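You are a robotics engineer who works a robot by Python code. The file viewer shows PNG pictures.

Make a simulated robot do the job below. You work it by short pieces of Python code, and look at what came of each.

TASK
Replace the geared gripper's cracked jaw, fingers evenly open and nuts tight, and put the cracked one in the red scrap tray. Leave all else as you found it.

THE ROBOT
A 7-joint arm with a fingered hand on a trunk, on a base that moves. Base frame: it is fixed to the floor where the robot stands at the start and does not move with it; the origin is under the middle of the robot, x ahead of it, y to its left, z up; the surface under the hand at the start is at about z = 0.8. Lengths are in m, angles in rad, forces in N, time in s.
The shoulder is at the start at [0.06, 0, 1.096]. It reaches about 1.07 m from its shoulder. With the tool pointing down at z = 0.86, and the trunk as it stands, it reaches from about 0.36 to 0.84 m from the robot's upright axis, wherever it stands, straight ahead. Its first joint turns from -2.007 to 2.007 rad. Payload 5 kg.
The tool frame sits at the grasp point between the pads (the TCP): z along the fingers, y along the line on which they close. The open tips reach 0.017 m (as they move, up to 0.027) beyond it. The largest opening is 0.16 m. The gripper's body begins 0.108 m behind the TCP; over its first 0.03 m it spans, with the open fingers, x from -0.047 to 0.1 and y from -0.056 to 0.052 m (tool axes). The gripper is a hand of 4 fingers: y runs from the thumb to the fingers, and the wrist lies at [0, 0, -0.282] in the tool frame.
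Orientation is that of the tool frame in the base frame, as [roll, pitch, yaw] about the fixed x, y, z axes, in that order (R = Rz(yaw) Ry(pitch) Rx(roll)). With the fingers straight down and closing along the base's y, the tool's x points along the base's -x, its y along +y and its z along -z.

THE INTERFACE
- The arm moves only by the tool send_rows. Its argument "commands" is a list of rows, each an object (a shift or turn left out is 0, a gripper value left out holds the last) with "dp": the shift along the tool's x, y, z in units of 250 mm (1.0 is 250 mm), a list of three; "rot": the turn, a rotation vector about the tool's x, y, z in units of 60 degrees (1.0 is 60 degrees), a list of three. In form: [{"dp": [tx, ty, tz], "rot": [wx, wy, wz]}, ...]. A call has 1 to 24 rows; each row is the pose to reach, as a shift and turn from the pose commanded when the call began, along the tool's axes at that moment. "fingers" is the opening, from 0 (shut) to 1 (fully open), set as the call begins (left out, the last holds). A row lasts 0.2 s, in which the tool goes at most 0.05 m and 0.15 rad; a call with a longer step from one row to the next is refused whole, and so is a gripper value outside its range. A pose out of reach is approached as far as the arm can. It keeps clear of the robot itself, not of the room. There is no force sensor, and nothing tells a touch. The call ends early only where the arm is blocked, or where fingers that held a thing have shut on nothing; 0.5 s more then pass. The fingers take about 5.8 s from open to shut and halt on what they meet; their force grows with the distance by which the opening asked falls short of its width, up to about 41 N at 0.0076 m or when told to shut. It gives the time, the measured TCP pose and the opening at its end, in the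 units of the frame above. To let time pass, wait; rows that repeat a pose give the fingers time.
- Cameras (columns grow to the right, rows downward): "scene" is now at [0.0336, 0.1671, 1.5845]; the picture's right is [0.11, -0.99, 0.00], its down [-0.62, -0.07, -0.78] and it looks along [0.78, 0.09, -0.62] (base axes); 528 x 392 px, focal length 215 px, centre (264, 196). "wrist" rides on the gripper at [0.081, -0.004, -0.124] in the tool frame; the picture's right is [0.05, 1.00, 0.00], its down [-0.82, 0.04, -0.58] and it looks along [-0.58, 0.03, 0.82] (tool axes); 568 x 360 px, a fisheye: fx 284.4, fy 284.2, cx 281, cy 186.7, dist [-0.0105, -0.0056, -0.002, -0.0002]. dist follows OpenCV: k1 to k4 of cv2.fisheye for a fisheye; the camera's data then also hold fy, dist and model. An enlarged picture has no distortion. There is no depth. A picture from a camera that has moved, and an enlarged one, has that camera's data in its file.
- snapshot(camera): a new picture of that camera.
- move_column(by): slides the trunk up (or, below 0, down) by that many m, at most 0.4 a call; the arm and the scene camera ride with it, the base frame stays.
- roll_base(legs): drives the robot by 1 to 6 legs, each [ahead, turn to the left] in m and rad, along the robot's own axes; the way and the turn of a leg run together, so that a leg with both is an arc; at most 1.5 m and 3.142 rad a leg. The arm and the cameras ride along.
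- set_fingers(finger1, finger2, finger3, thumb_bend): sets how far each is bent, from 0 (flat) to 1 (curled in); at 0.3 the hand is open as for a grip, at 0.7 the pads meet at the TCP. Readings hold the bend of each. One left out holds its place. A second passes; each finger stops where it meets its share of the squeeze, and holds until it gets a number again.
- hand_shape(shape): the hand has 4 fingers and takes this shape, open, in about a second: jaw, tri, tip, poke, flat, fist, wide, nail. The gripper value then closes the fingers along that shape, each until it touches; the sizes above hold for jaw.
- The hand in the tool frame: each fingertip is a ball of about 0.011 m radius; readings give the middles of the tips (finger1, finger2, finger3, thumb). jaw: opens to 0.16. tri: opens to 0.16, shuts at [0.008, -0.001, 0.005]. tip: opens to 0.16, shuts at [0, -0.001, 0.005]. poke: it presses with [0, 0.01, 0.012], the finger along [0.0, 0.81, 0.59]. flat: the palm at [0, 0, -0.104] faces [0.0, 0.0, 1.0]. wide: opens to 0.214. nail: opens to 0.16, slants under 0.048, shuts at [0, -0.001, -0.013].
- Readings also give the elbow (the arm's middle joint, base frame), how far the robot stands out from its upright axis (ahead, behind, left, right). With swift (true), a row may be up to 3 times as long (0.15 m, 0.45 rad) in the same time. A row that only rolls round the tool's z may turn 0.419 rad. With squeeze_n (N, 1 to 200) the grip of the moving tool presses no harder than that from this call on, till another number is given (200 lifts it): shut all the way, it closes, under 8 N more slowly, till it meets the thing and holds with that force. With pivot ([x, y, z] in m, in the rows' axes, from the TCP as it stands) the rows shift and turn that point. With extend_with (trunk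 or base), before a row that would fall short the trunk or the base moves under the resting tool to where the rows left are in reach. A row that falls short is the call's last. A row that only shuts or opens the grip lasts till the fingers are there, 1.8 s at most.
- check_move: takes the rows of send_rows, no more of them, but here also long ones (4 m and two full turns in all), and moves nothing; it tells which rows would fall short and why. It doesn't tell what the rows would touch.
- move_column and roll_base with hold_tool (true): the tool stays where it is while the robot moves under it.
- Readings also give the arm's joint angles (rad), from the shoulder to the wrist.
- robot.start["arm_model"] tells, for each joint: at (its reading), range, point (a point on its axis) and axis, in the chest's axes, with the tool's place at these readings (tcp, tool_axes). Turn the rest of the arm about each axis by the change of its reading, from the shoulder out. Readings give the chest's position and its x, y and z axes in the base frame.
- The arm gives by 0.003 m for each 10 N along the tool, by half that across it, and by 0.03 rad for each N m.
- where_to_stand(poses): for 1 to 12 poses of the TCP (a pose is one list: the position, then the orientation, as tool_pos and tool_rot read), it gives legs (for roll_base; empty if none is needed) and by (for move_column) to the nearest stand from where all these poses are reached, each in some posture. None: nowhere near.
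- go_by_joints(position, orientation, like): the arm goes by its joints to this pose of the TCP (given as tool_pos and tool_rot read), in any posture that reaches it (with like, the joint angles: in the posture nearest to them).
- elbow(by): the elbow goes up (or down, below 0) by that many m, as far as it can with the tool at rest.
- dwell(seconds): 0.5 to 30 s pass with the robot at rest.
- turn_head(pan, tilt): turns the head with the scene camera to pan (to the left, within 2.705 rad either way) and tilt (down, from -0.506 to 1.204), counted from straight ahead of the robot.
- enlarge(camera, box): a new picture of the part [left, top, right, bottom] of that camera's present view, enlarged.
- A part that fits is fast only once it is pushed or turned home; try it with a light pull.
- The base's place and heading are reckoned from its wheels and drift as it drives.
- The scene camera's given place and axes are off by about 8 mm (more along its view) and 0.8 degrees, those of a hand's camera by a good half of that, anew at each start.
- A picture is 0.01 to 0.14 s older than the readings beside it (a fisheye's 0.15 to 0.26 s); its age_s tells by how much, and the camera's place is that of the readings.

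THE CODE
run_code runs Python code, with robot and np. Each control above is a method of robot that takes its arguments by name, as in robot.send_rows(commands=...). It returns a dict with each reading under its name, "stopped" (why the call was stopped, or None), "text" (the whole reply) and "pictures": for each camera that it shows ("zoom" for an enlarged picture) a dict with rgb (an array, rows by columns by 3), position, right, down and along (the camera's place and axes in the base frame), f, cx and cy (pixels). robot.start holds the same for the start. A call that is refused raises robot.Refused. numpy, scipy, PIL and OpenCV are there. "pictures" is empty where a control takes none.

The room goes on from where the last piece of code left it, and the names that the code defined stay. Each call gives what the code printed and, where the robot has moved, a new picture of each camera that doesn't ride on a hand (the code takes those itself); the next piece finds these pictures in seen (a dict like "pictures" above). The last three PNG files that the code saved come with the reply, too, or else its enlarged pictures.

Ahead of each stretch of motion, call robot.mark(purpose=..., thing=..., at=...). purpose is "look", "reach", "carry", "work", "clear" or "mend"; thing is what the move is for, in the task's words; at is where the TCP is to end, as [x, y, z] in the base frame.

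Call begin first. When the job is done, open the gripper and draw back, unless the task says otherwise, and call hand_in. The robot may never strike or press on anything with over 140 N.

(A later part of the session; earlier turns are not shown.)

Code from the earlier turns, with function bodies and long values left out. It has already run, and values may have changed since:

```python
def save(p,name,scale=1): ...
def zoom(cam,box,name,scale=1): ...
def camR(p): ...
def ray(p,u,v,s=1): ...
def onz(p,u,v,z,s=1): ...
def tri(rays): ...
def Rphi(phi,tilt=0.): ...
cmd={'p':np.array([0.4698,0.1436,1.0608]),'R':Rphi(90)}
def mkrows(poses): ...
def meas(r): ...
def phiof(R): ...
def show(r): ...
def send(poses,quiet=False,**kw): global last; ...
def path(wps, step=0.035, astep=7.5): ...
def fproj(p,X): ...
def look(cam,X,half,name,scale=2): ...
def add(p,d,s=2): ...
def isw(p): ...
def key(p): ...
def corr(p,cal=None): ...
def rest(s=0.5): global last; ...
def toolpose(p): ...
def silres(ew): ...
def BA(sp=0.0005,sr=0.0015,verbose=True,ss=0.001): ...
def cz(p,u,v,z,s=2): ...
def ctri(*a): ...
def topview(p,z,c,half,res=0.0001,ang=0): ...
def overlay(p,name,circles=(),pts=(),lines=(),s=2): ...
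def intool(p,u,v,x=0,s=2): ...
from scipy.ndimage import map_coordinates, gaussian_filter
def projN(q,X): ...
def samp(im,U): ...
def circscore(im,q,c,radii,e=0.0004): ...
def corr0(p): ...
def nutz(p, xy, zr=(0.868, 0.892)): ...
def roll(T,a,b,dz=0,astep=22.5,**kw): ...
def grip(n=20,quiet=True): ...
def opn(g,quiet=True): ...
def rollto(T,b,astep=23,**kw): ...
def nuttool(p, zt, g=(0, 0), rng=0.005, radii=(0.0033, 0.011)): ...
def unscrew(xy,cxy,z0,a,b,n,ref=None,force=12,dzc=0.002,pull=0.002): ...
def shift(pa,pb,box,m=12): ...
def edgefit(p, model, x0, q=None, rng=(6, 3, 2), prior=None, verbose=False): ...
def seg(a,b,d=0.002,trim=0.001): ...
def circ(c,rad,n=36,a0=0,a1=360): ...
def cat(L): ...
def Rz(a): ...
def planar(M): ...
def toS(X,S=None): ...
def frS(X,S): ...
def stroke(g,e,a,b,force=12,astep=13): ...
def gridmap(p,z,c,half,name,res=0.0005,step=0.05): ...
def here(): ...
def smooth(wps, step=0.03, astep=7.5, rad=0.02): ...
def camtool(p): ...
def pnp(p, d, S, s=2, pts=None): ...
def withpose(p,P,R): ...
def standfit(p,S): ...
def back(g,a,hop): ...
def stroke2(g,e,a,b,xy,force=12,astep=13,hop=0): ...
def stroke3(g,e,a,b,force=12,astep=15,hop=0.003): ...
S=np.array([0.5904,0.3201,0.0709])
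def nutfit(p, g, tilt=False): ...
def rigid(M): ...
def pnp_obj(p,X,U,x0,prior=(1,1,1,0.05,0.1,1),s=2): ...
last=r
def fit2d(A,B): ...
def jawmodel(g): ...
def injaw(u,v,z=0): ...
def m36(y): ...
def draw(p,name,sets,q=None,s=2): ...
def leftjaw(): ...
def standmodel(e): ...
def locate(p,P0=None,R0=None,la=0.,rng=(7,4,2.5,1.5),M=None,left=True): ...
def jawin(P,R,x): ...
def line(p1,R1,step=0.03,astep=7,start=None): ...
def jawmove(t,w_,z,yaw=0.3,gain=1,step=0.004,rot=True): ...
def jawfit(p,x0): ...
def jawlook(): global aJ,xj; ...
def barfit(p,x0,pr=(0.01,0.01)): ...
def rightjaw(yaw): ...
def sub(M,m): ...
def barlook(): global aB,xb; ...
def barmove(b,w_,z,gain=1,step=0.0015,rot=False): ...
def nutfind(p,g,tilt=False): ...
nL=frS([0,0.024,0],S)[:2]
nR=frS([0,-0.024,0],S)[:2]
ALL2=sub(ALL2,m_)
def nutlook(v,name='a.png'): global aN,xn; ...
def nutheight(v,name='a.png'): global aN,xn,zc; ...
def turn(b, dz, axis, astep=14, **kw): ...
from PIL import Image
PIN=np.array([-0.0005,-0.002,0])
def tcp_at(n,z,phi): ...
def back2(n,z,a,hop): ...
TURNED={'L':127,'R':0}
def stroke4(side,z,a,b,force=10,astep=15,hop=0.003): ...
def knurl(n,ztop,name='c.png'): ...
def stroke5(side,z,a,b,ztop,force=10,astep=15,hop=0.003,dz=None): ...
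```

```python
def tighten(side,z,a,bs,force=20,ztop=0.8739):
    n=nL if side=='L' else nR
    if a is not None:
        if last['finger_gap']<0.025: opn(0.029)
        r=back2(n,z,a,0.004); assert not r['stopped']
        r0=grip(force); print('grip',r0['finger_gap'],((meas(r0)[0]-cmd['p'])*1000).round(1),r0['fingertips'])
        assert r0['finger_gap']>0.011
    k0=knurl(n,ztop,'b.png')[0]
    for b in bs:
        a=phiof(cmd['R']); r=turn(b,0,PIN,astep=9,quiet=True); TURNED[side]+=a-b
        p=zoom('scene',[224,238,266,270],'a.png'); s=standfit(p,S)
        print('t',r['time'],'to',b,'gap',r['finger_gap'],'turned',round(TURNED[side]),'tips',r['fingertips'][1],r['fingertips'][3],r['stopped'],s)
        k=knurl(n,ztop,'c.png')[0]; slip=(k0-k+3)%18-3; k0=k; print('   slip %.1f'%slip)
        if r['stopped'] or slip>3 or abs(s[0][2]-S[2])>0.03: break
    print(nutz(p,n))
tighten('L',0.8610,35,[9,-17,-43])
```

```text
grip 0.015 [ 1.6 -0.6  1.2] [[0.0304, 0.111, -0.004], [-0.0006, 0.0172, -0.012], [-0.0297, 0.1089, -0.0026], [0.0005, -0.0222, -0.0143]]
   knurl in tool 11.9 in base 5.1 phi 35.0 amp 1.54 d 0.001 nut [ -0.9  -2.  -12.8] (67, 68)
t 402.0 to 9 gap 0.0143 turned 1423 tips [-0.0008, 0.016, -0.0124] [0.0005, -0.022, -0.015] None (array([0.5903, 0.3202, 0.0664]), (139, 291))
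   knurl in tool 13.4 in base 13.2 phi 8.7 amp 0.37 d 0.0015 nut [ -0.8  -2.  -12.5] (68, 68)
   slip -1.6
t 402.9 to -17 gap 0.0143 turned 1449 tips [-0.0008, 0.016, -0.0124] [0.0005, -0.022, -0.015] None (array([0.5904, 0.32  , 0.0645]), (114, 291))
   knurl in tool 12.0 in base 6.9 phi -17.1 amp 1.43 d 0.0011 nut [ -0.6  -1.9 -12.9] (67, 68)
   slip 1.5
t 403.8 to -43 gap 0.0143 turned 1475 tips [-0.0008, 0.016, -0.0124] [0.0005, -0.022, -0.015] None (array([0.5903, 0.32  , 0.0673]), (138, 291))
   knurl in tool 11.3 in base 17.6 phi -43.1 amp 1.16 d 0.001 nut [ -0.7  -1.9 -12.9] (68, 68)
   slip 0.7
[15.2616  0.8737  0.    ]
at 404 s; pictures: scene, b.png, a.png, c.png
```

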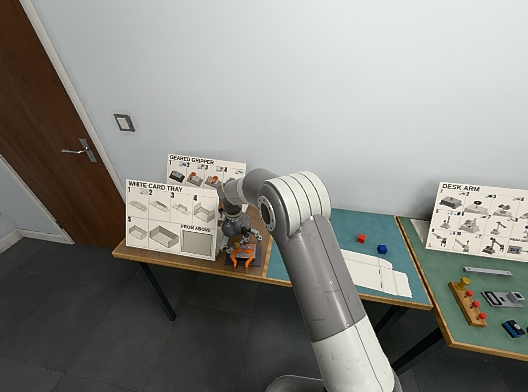

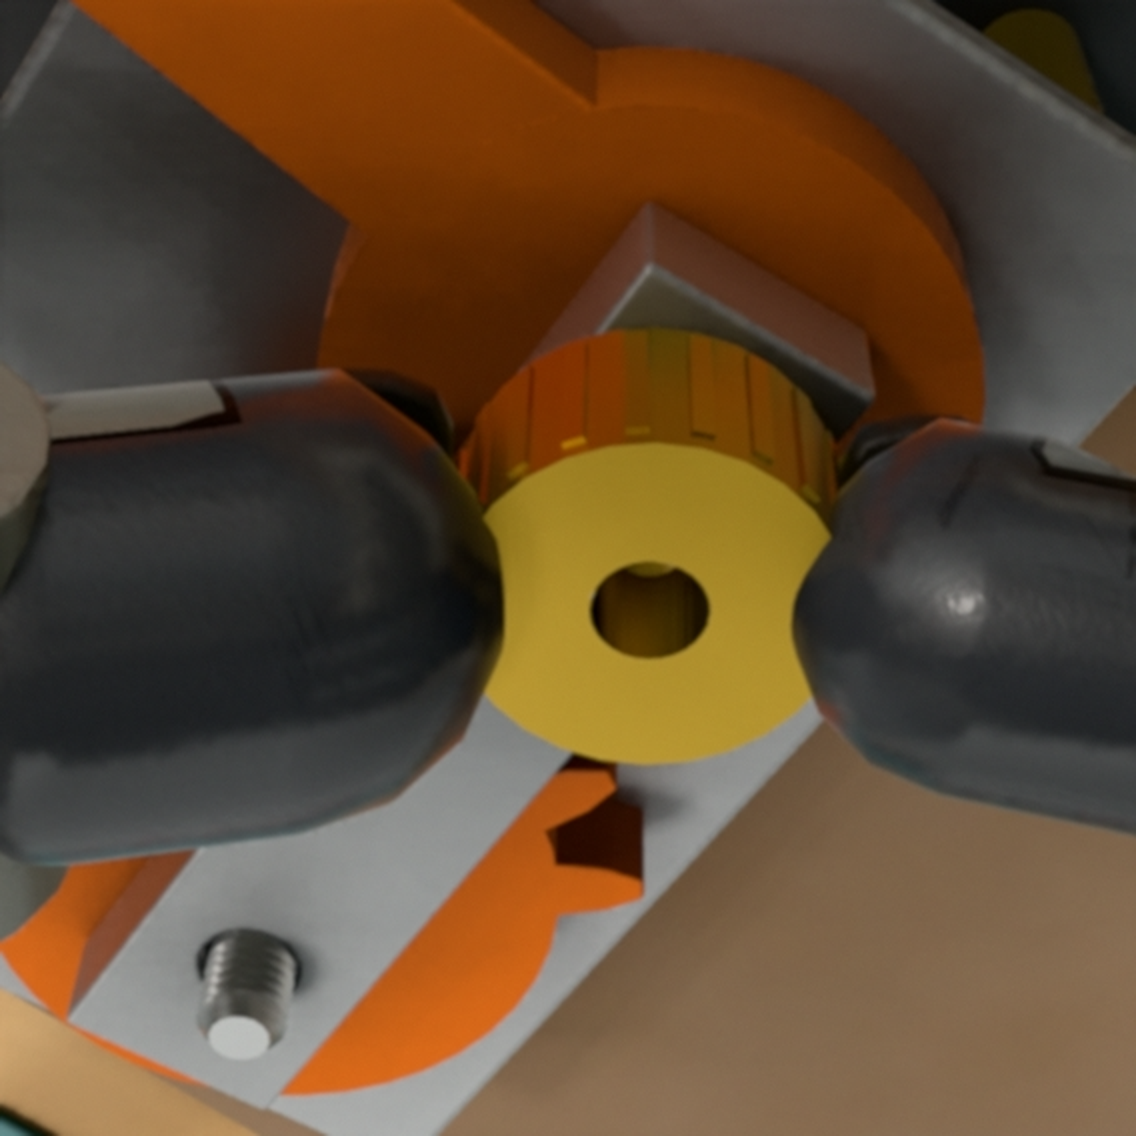

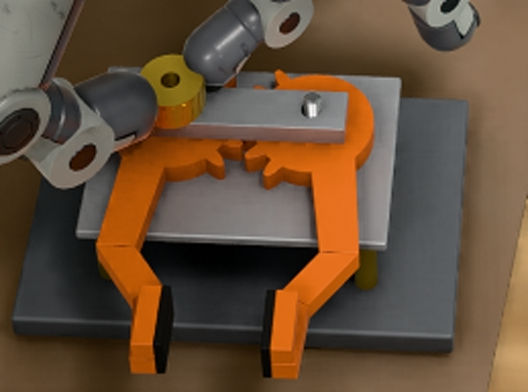

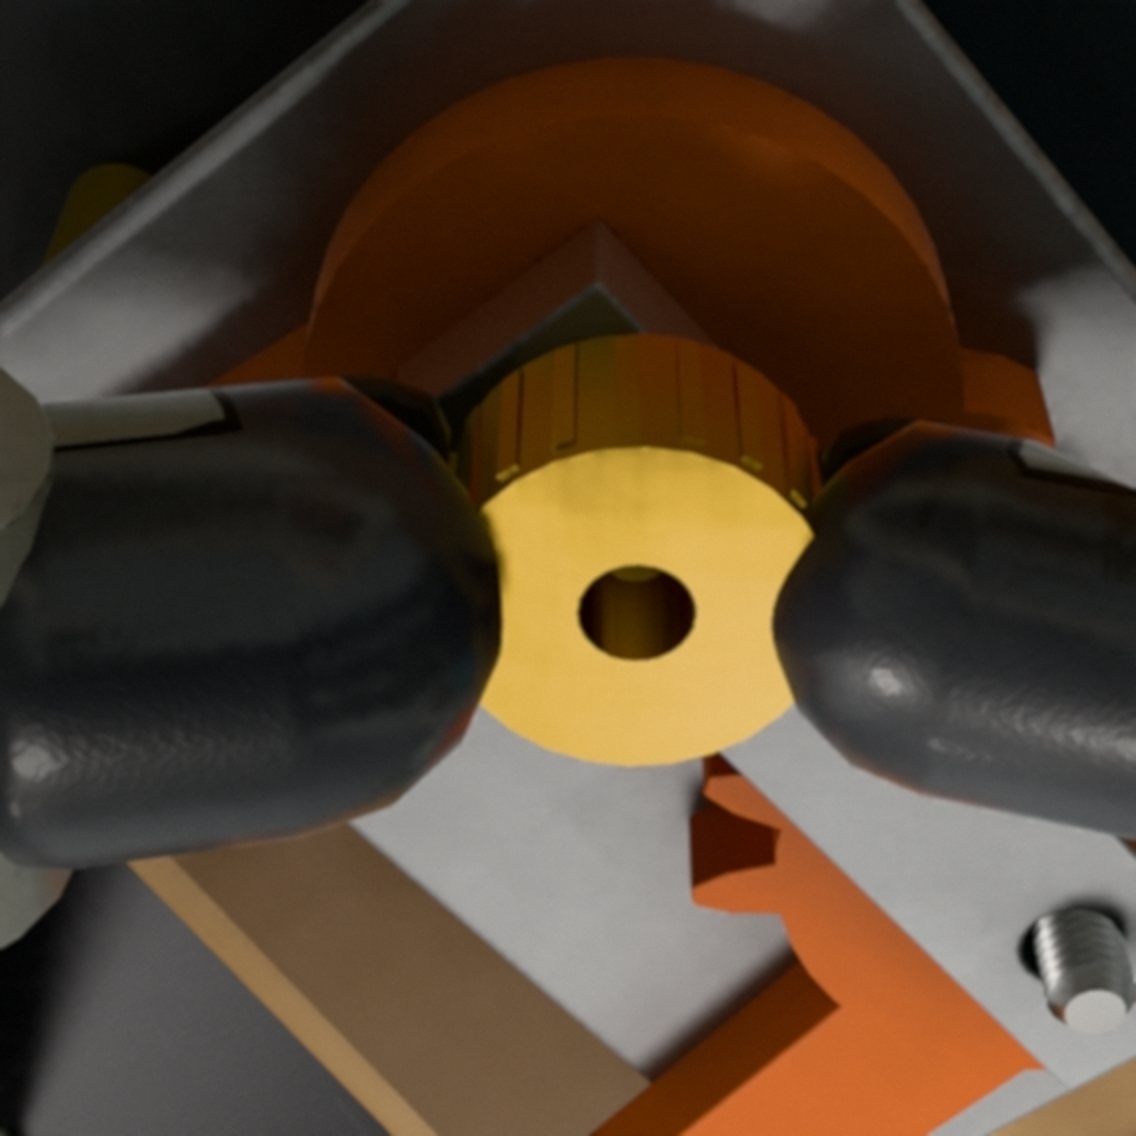

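```python
tighten('L',0.8606,35,[9,-17,-43],ztop=0.8738)
```

```text
grip 0.0149 [ 1.2  0.  -0.9] [[0.0301, 0.1121, -0.0045], [0.0001, 0.0178, -0.0118], [-0.0303, 0.111, -0.0041], [0.0002, -0.0244, -0.0141]]
   knurl in tool 17.0 in base 17.8 phi 34.8 amp 2.75 d 0.0011 nut [ -2.   -2.7 -14. ] (68, 68)
t 409.9 to 9 gap 0.0133 turned 1501 tips [-0.0006, 0.0161, -0.0119] [0.0005, -0.0223, -0.0139] None (array([0.5904, 0.3203, 0.0668]), (140, 291))
   knurl in tool 17.7 in base 9.3 phi 9.0 amp 0.64 d 0.0013 nut [ -1.2  -2.6 -14.2] (67, 68)
   slip -0.7
t 410.9 to -17 gap 0.0125 turned 1527 tips [-0.0006, 0.0161, -0.0119] [0.0005, -0.0223, -0.0139] None (array([0.5902, 0.32  , 0.0674]), (121, 291))
   knurl in tool 8.9 in base 10.2 phi -16.9 amp 0.98 d 0.0011 nut [ -1.3  -2.1 -13.6] (68, 68)
   slip 8.9
[11.7385  0.8735  0.0002]
at 411 s; pictures: scene, b.png, a.png, c.png
```

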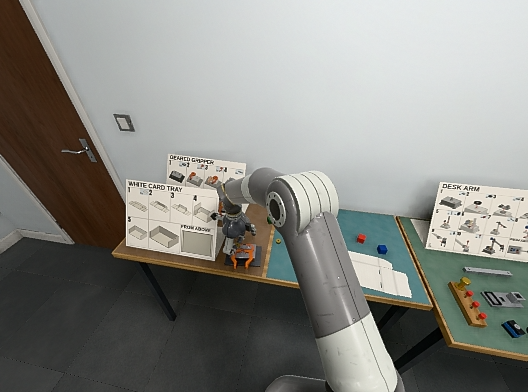

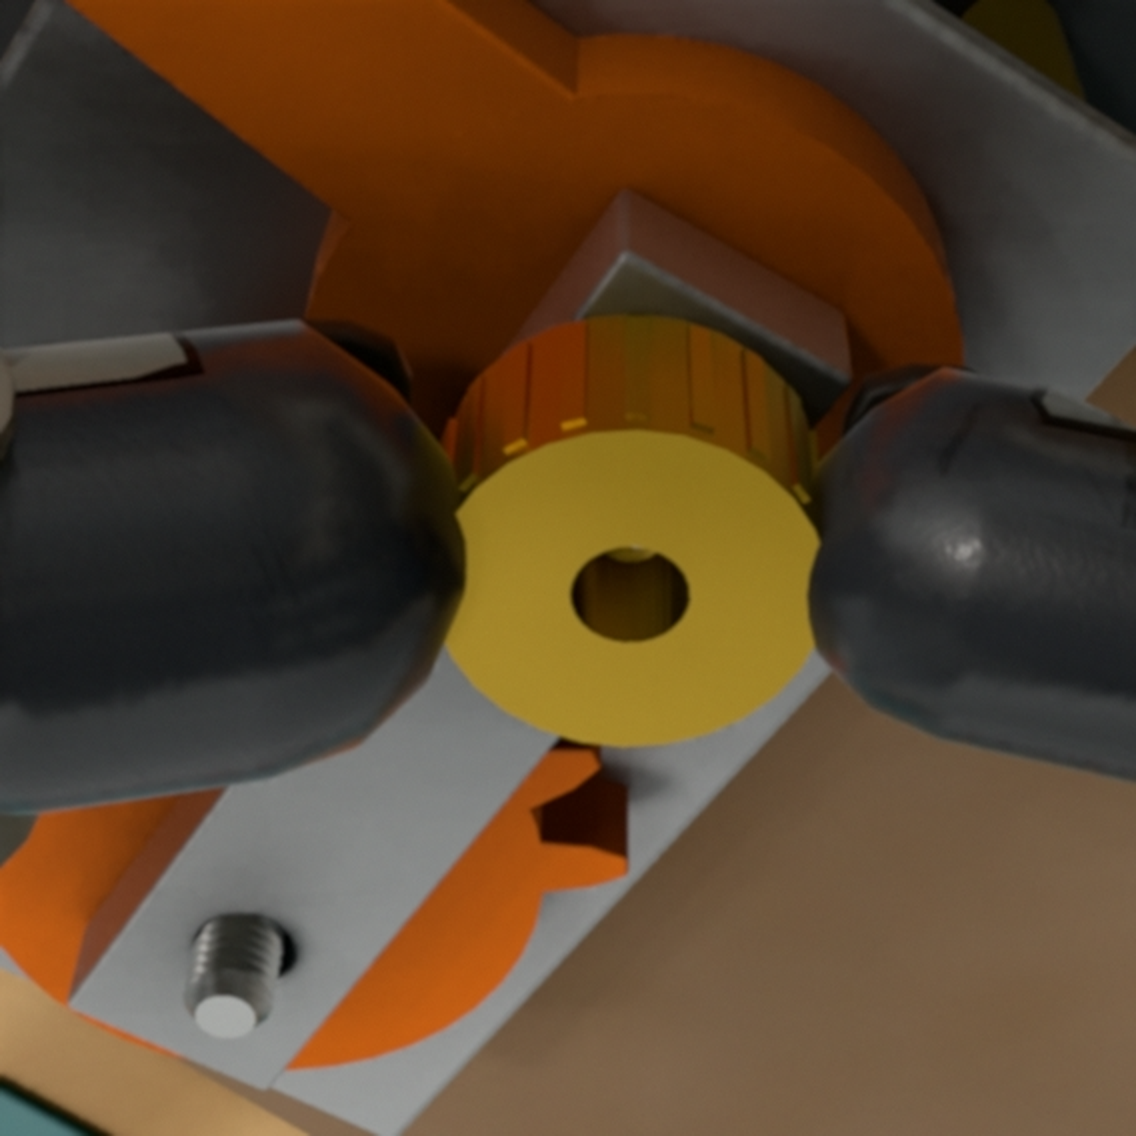

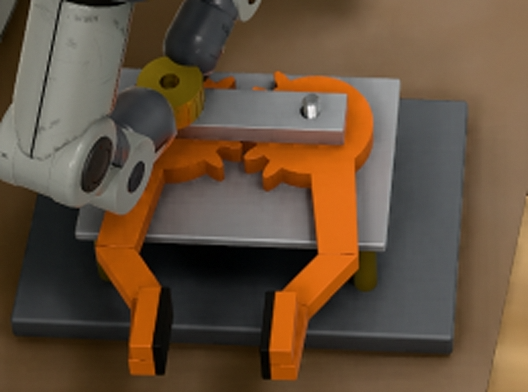

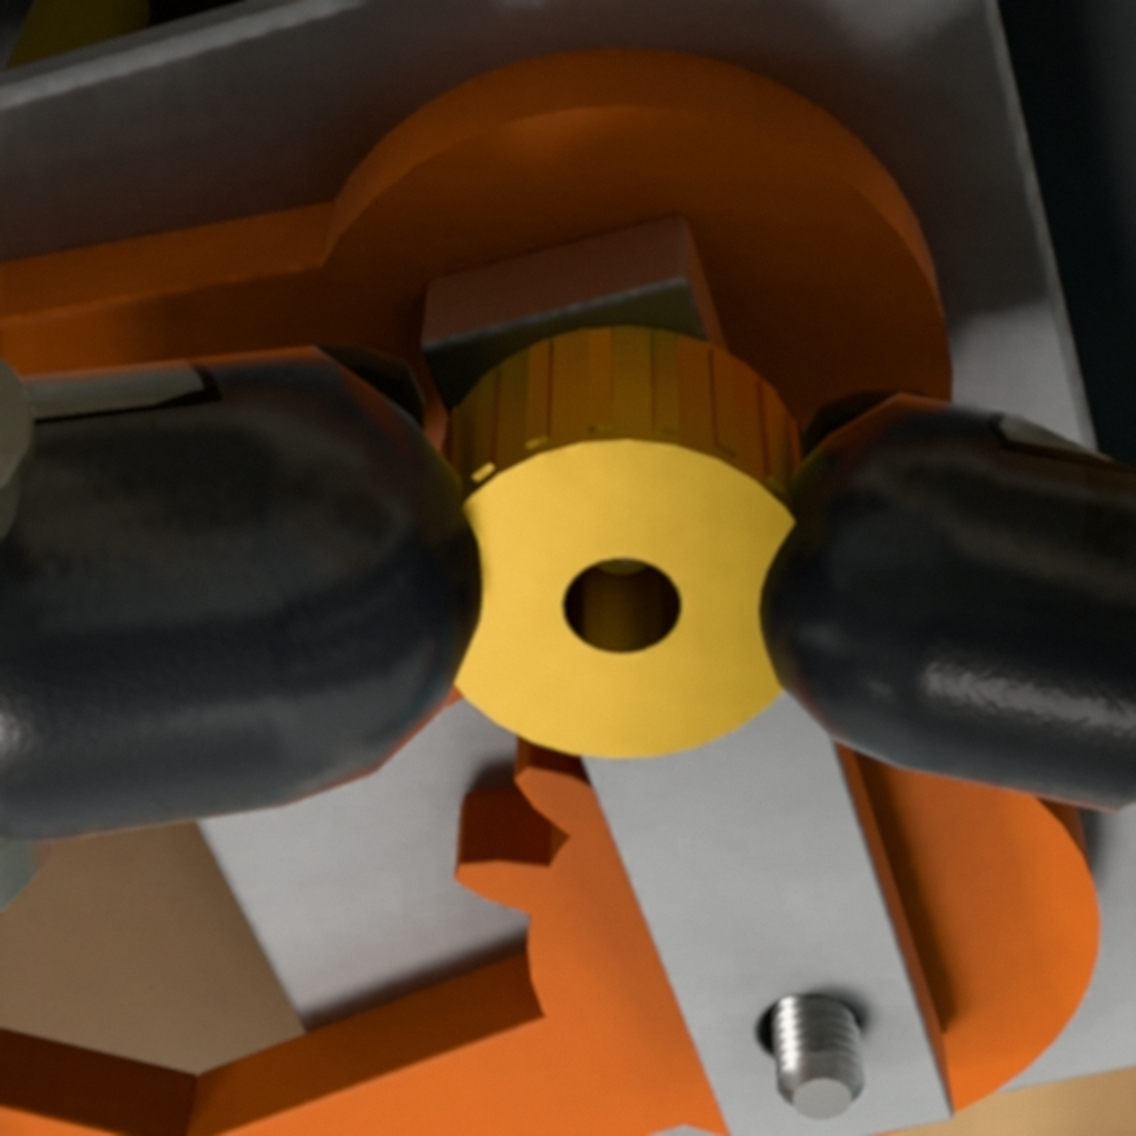

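```python
r=turn(-30,0,PIN,astep=5,quiet=True,fingers=0,squeeze_n=28); print(r['finger_gap'],r['stopped'],r['fingertips'])
p=zoom('scene',[224,238,266,270],'a.png'); print(standfit(p,S),nutz(p,nL))
knurl(nL,0.8737,'c.png')
```

```text
0.0126 None [[0.0299, 0.0941, 0.0051], [-0.0006, 0.0161, -0.0119], [-0.0303, 0.0936, 0.004], [0.0005, -0.0223, -0.0139]]
(array([0.5903, 0.3199, 0.0661]), (137, 291)) [13.5316  0.8736  0.    ]
   knurl in tool 2.3 in base 4.1 phi -29.7 amp 0.21 d 0.0008 nut [ -1.2  -2.1 -13.5] (67, 68)
at 412 s; pictures: scene, a.png, c.png
```

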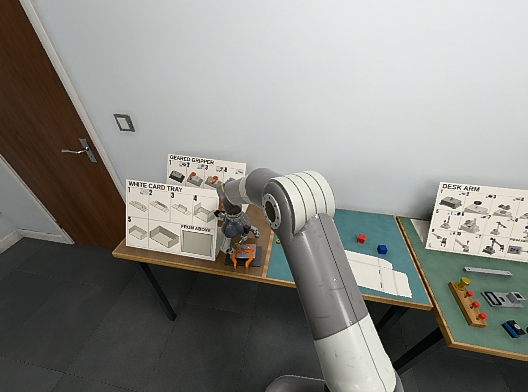

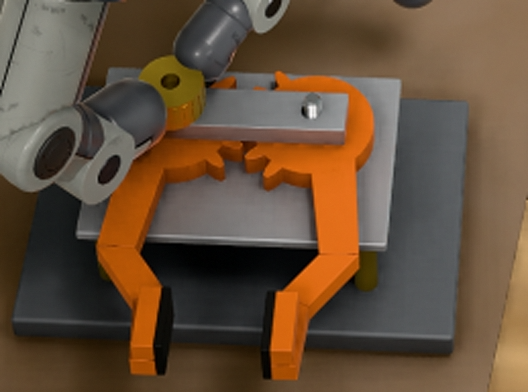

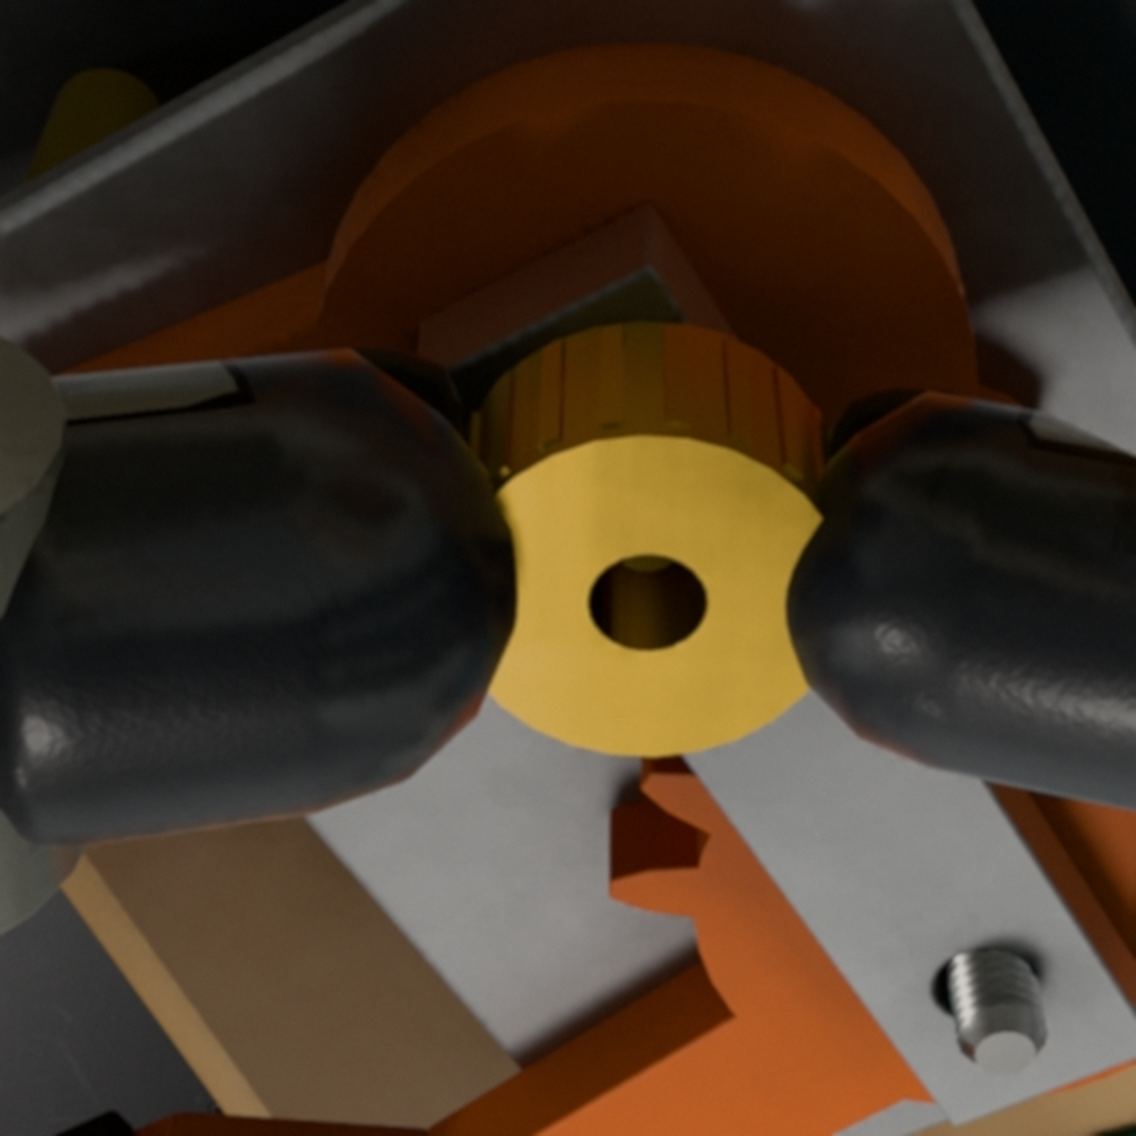

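```python
import cv2
STR=[]
def strip(n,ztop,label=''):
    acc=0
    for _ in range(3):
        zc=look('wrist',np.r_[n[:2],ztop-0.004],0.022,'tmp.jpg'); P,R=toolpose(zc)
        x,ok=nutfind(zc,R.T@(np.r_[n[:2],ztop]-P)); q=camtool(zc); im=np.asarray(zc['rgb']).astype(float)
        th,d=np.meshgrid(np.radians(np.arange(-63,63,0.125)),np.arange(-0.0003,0.0035,0.00004))
        acc=acc+samp(im,projN(q,x[:3]+np.stack([0.0112*np.cos(th),0.0112*np.sin(th),d],-1)))/3
    g=acc[...,0]*0.4+acc[...,1]*0.6; g=g/gaussian_filter(g[20:].mean(0),60)[None]; g=np.clip(128+(g-1)*300,0,255).astype(np.uint8)
    g=cv2.cvtColor(g,cv2.COLOR_GRAY2RGB); ph=phiof(meas(last)[1])
    for a in range(-54,55,18): cv2.line(g,((a+63)*8,60),((a+63)*8,95),(255,0,0),1)
    for a in np.arange(ph%18-72,72,18): cv2.line(g,(int((a+63)*8),75),(int((a+63)*8),95),(0,255,255),2)
    cv2.putText(g,'%s %.1f'%(label,ph),(5,14),0,0.5,(0,0,255),1); STR.append(g)
    Image.fromarray(np.vstack(STR[-9:])).save('d.png')
strip(nL,0.8737)
r=turn(-43,0,PIN,astep=5,quiet=True); print(r['finger_gap'],r['stopped'],r['fingertips'])
p=zoom('scene',[224,238,266,270],'a.png'); print(standfit(p,S),nutz(p,nL))
knurl(nL,0.8737,'c.png'); strip(nL,0.8737)
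```

```text
0.0124 None [[0.0299, 0.0941, 0.0051], [-0.0002, 0.016, -0.0113], [-0.0303, 0.0936, 0.004], [0.0005, -0.0223, -0.0139]]
(array([0.5902, 0.32  , 0.0664]), (147, 291)) [14.9261  0.8736  0.    ]
   knurl in tool 0.3 in base 11.2 phi -42.5 amp 1.22 d 0.0009 nut [ -1.2  -2.  -13.4] (67, 68)
at 413 s; pictures: scene, a.png, c.png, d.png
```

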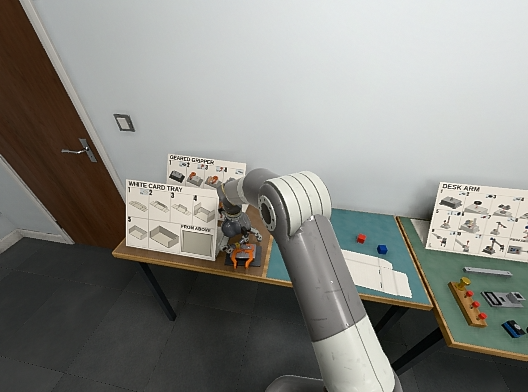

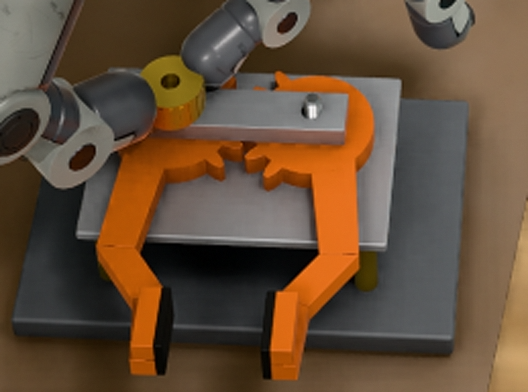

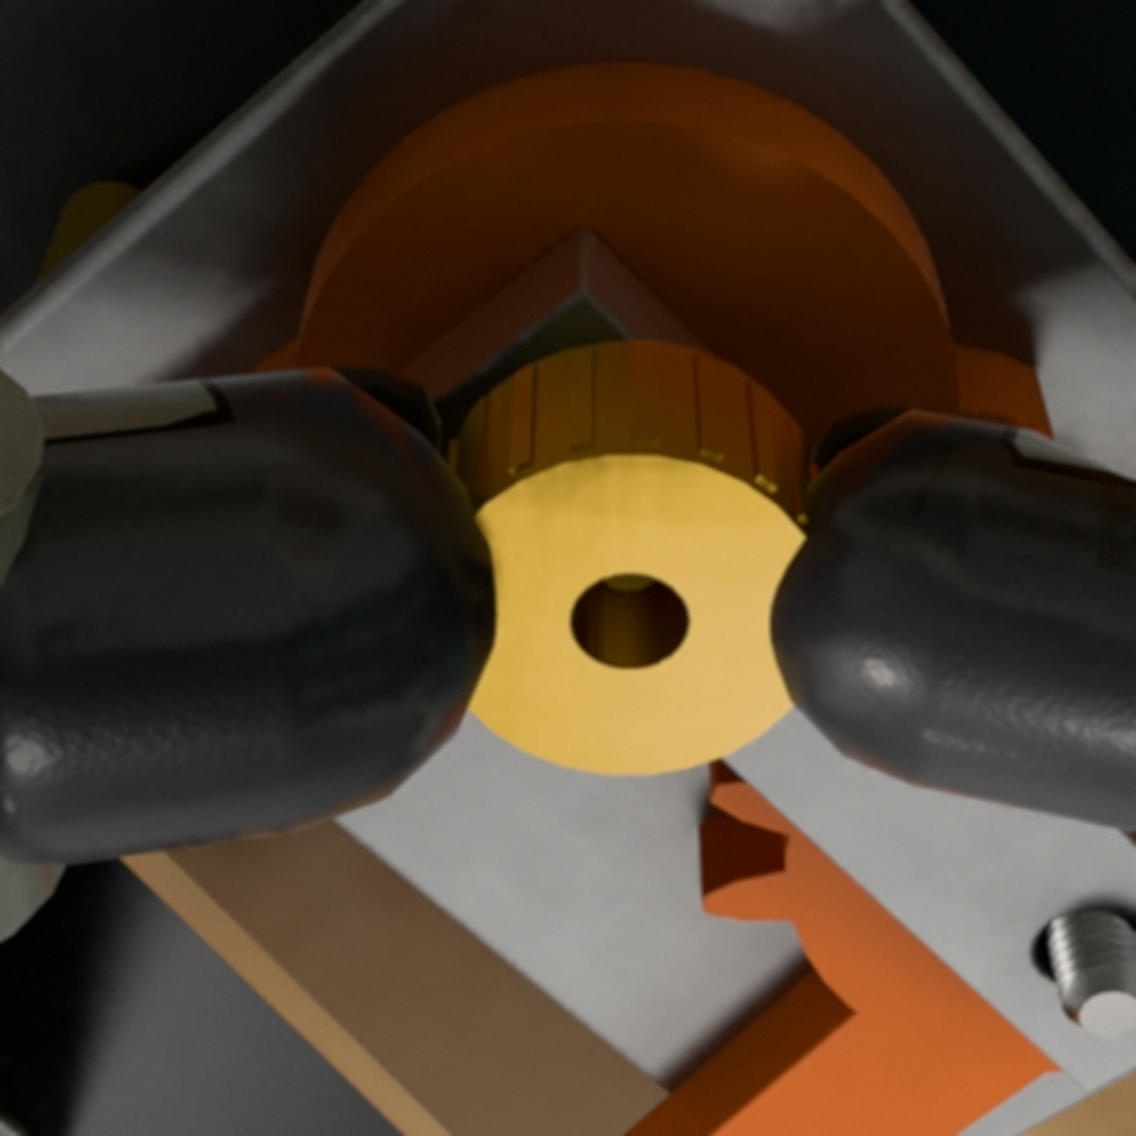

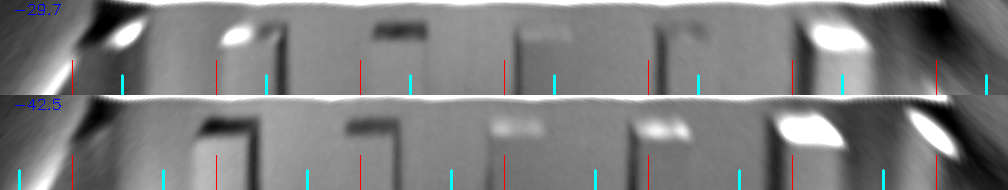

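```python
def part(side,b,ztop=0.8736,astep=5):
    n=nL if side=='L' else nR
    r=turn(b,0,PIN,astep=astep,quiet=True); p=zoom('scene',[224,238,266,270],'a.png'); s=standfit(p,S)
    print('t',r['time'],'to',b,'gap',r['finger_gap'],r['stopped'],s); knurl(n,ztop,'c.png'); strip(n,ztop)
    assert not r['stopped'] and abs(s[0][2]-S[2])<0.04
opn(0.029); r=back2(nL,0.8608,33,0.003); r=grip(28); print(r['finger_gap'],r['fingertips'])
knurl(nL,0.8736); strip(nL,0.8736,'grip')
part('L',19); part('L',5)
```

```text
0.016 [[0.0298, 0.1106, -0.0037], [-0.001, 0.0167, -0.0138], [-0.0298, 0.111, -0.0027], [-0.0005, -0.0213, -0.0144]]
   knurl in tool 2.0 in base 13.0 phi 33.0 amp 2.10 d 0.0012 nut [ -0.6  -1.9 -12.8] (67, 68)
t 418.4 to 19 gap 0.014 None (array([0.5904, 0.3204, 0.0678]), (145, 291))
   knurl in tool 6.8 in base 12.4 phi 19.2 amp 1.07 d 0.0011 nut [ -1.4  -1.6 -11.9] (65, 68)
t 419.3 to 5 gap 0.014 None (array([0.5902, 0.32  , 0.0697]), (117, 291))
   knurl in tool 6.8 in base 16.8 phi 5.5 amp 0.32 d 0.002 nut [ -2.   -1.6 -11.7] (64, 68)
at 419 s; pictures: scene, a.png, c.png, d.png
```

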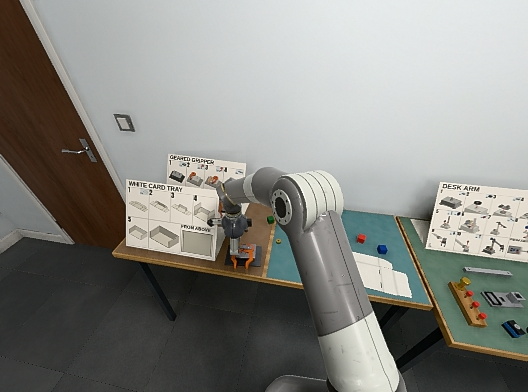

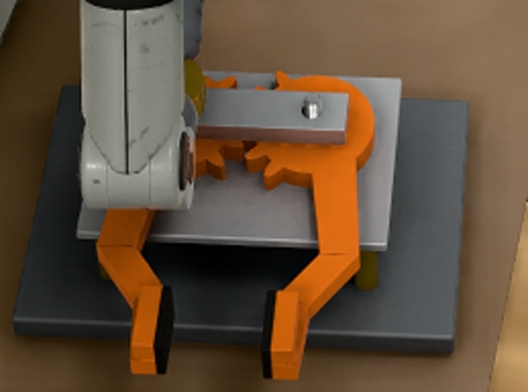

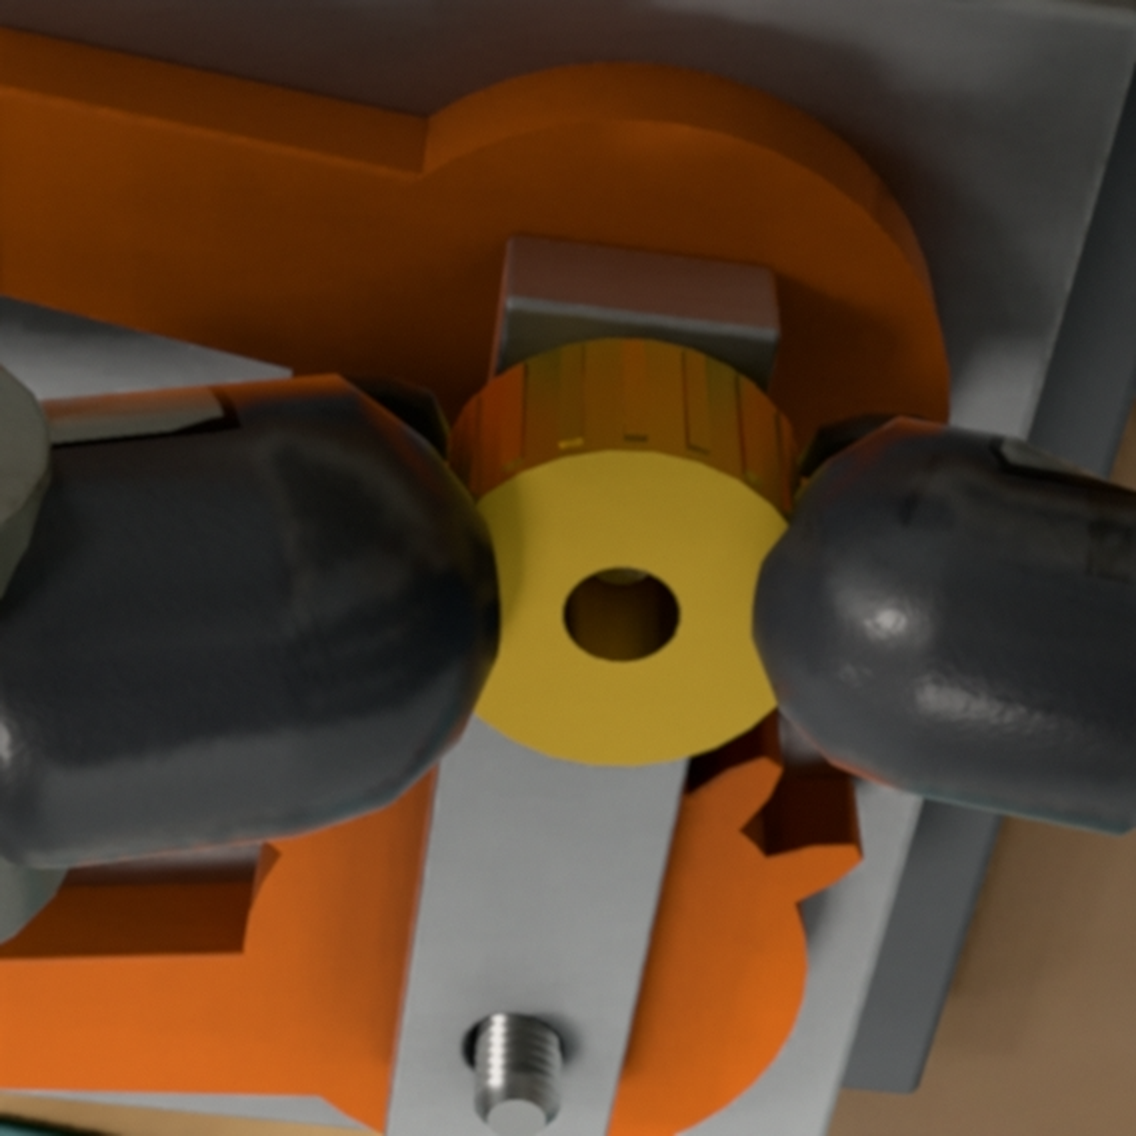

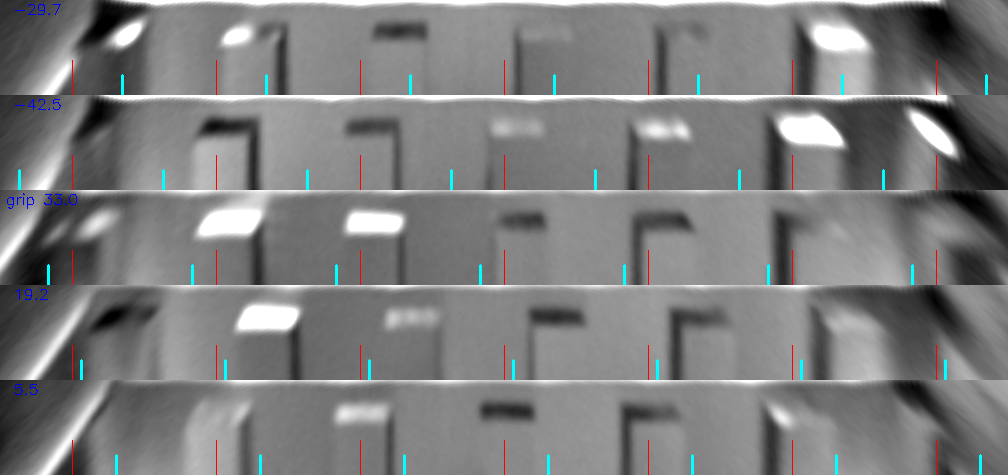

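```python
def truephi(v):
    c=frS([-0.008,v*0.8,0.862],S); aN=look('wrist',c,0.06,'tmp.jpg')
    M=sub(ALL2,(np.hypot(ALL2[0][:,0],ALL2[0][:,1]-v)>0.012)&(np.hypot(ALL2[0][:,0],ALL2[0][:,1]-0.024)>0.012))
    P,R=toolpose(aN); q=camtool(aN); im=gaussian_filter(np.asarray(aN['rgb']).astype(float),(1.5,1.5,0))
    return aN,M,P,R
aN,M,P,R=truephi(0.024); print(aN['age_s'] if 'age_s' in aN else aN.keys(), len(M), [np.shape(m) for m in M])
```

```text
0.232 2 [(488, 3), (488, 3)]
at 419 s; pictures: 731_zoom.png
```

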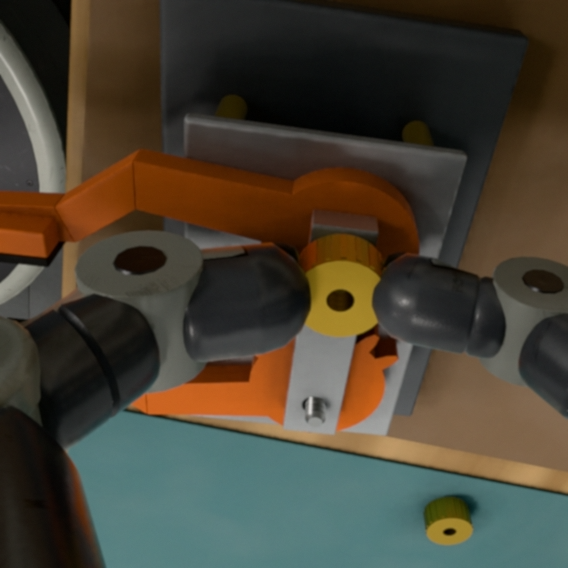

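```python
def truephi(v,aN=None):
    if aN is None: aN=look('wrist',frS([-0.008,v*0.8,0.862],S),0.06,'tmp.jpg')
    M=sub(ALL2,(np.hypot(ALL2[0][:,0],ALL2[0][:,1]-v)>0.012)&(np.hypot(ALL2[0][:,0],ALL2[0][:,1]-0.024)>0.012))
    P0,R0=toolpose(aN)
    P,R,la,ok,X=max((locate(aN,P0,Rz(np.radians(d))@R0,M=M,left=False) for d in (0,2,4,6,8,10)),key=lambda a:a[3][0])
    print('   true phi %.1f'%phiof(R),'reading %.1f'%phiof(R0),ok); return phiof(R)
truephi(0.024)
p=zoom('scene',[224,238,266,270],'a.png')
```

```text
true phi 9.2 reading 5.6 (258, 488)
at 419 s; pictures: a.png
```

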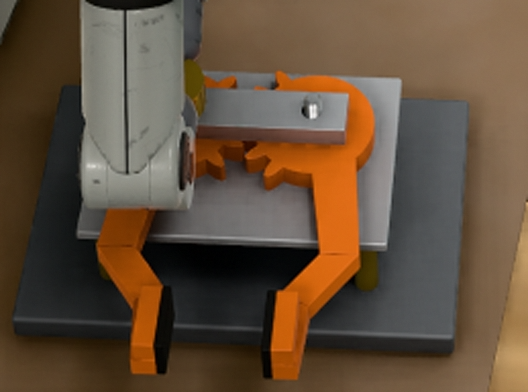

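```python
def strip(n,ztop,label=''):
    v=0.024 if n is nL else -0.024
    zc=look('wrist',np.r_[n[:2],ztop-0.004],0.022,'tmp.jpg'); ph=truephi(v); zc2=look('wrist',np.r_[n[:2],ztop-0.004],0.022,'tmp.jpg'); acc=0
    for zc in (zc,zc2):
        P,R=toolpose(zc); x,ok=nutfind(zc,R.T@(np.r_[n[:2],ztop]-P)); q=camtool(zc); im=np.asarray(zc['rgb']).astype(float)
        th,d=np.meshgrid(np.radians(np.arange(-63,63,0.125)),np.arange(-0.0003,0.0035,0.00004))
        acc=acc+samp(im,projN(q,x[:3]+np.stack([0.0112*np.cos(th),0.0112*np.sin(th),d],-1)))/2
    g=acc[...,0]*0.4+acc[...,1]*0.6; g=g/gaussian_filter(g[20:].mean(0),60)[None]; g=np.clip(128+(g-1)*300,0,255).astype(np.uint8)
    g=cv2.cvtColor(g,cv2.COLOR_GRAY2RGB)
    for a in range(-54,55,18): cv2.line(g,((a+63)*8,60),((a+63)*8,95),(255,0,0),1)
    for a in np.arange(ph%18-72,72,18): cv2.line(g,(int((a+63)*8),50),(int((a+63)*8),95),(0,255,255),2)
    cv2.putText(g,'%s %.1f'%(label,ph),(5,14),0,0.5,(0,0,255),1); STR.append(g)
    Image.fromarray(np.vstack(STR[-9:])).save('d.png')
STR=[]; strip(nL,0.8736)
part('L',-7); part('L',-19)
```

```text
true phi 9.2 reading 5.6 (261, 488)
t 420.3 to -7 gap 0.0138 None (array([0.5915, 0.32  , 0.0561]), (107, 291))
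   knurl in tool 2.0 in base 10.0 phi -6.1 amp 0.41 d 0.002 nut [ -1.7  -1.5 -11.6] (62, 68)
   true phi -4.9 reading -6.0 (267, 488)
t 421.2 to -19 gap 0.0133 None (array([0.5902, 0.3201, 0.0652]), (134, 291))
   knurl in tool 3.9 in base 13.7 phi -18.4 amp 1.88 d 0.0011 nut [ -1.8  -1.4 -11.3] (66, 68)
   true phi -14.9 reading -18.3 (274, 488)
at 421 s; pictures: scene, a.png, c.png, d.png
```

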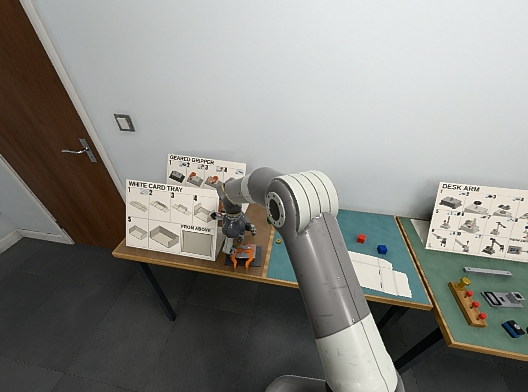

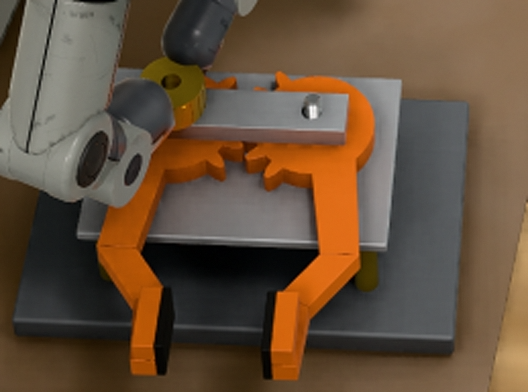

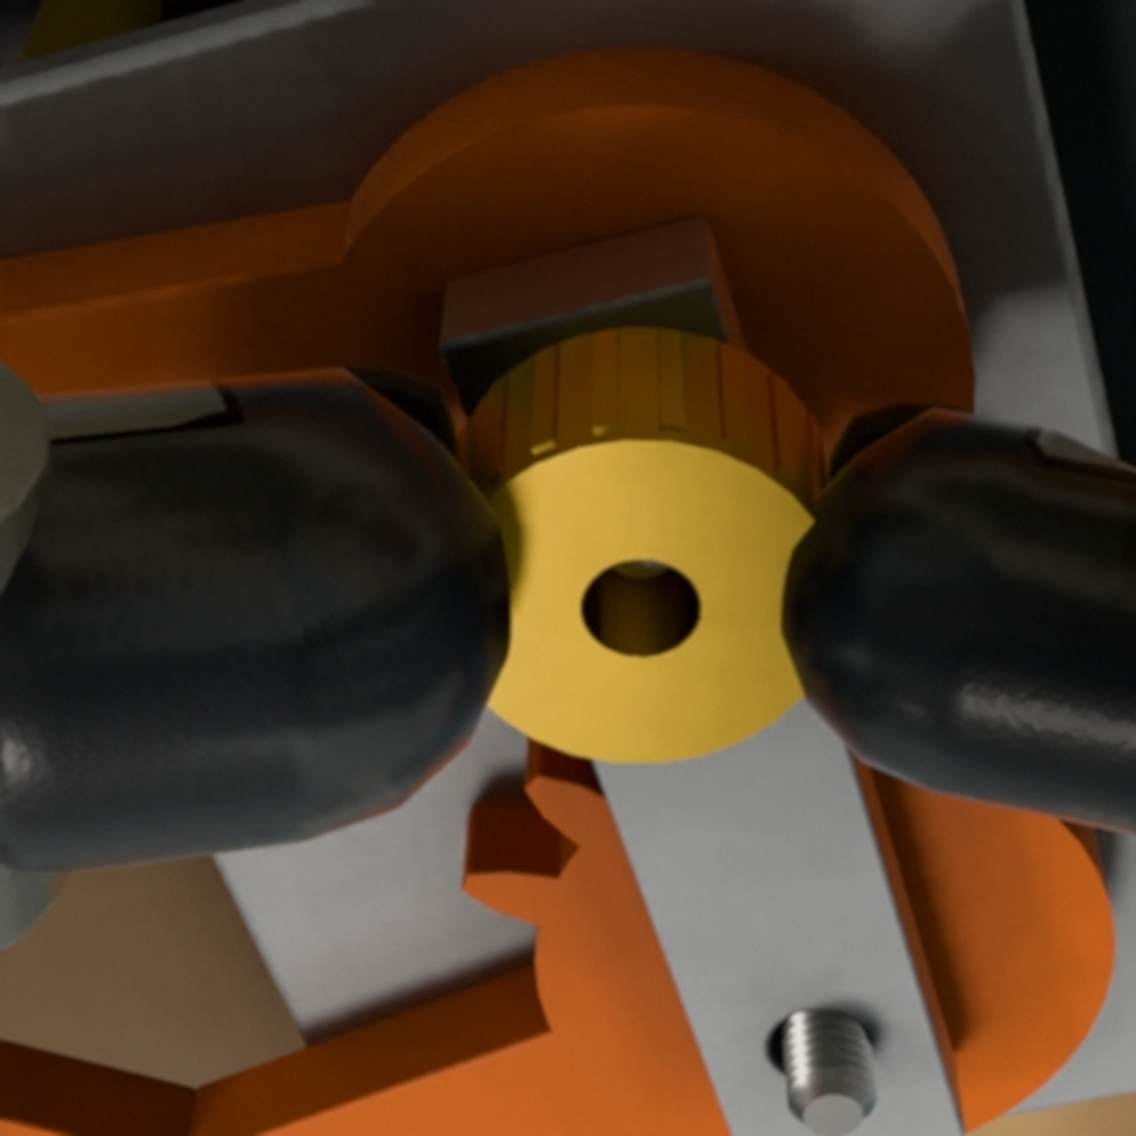

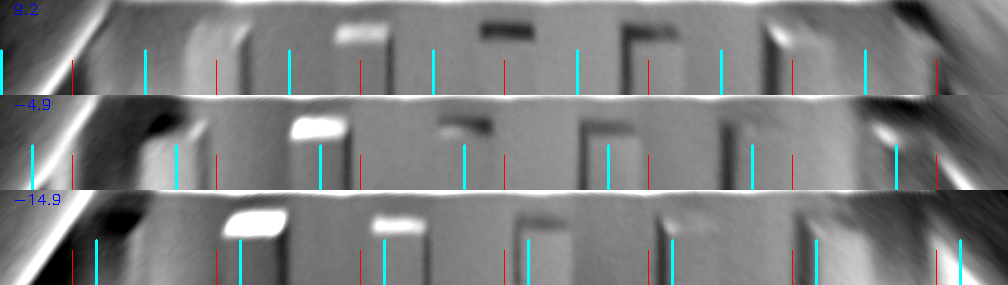

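```python
r=turn(-31,-0.0008,PIN,astep=5,quiet=True,fingers=0,squeeze_n=36); print(r['finger_gap'],r['stopped'],r['fingertips'],r['tool_pos'])
p=zoom('scene',[224,238,266,270],'a.png'); s=standfit(p,S); print(s,nutz(p,nL))
knurl(nL,0.8736,'c.png'); strip(nL,0.8736)
```

```text
0.0129 None [[0.0293, 0.1078, -0.0016], [-0.0004, 0.0165, -0.0113], [-0.0302, 0.0958, 0.0045], [-0.0003, -0.0214, -0.0142]] [0.5921, 0.3448, 0.8626]
(array([0.5904, 0.3198, 0.0665]), (131, 291)) [12.6161  0.8738 -0.0002]
   knurl in tool 9.7 in base 14.0 phi -30.3 amp 0.99 d 0.0011 nut [ -3.2  -1.7 -11. ] (65, 68)
   true phi -27.7 reading -30.3 (239, 488)
at 422 s; pictures: scene, a.png, c.png, d.png
```

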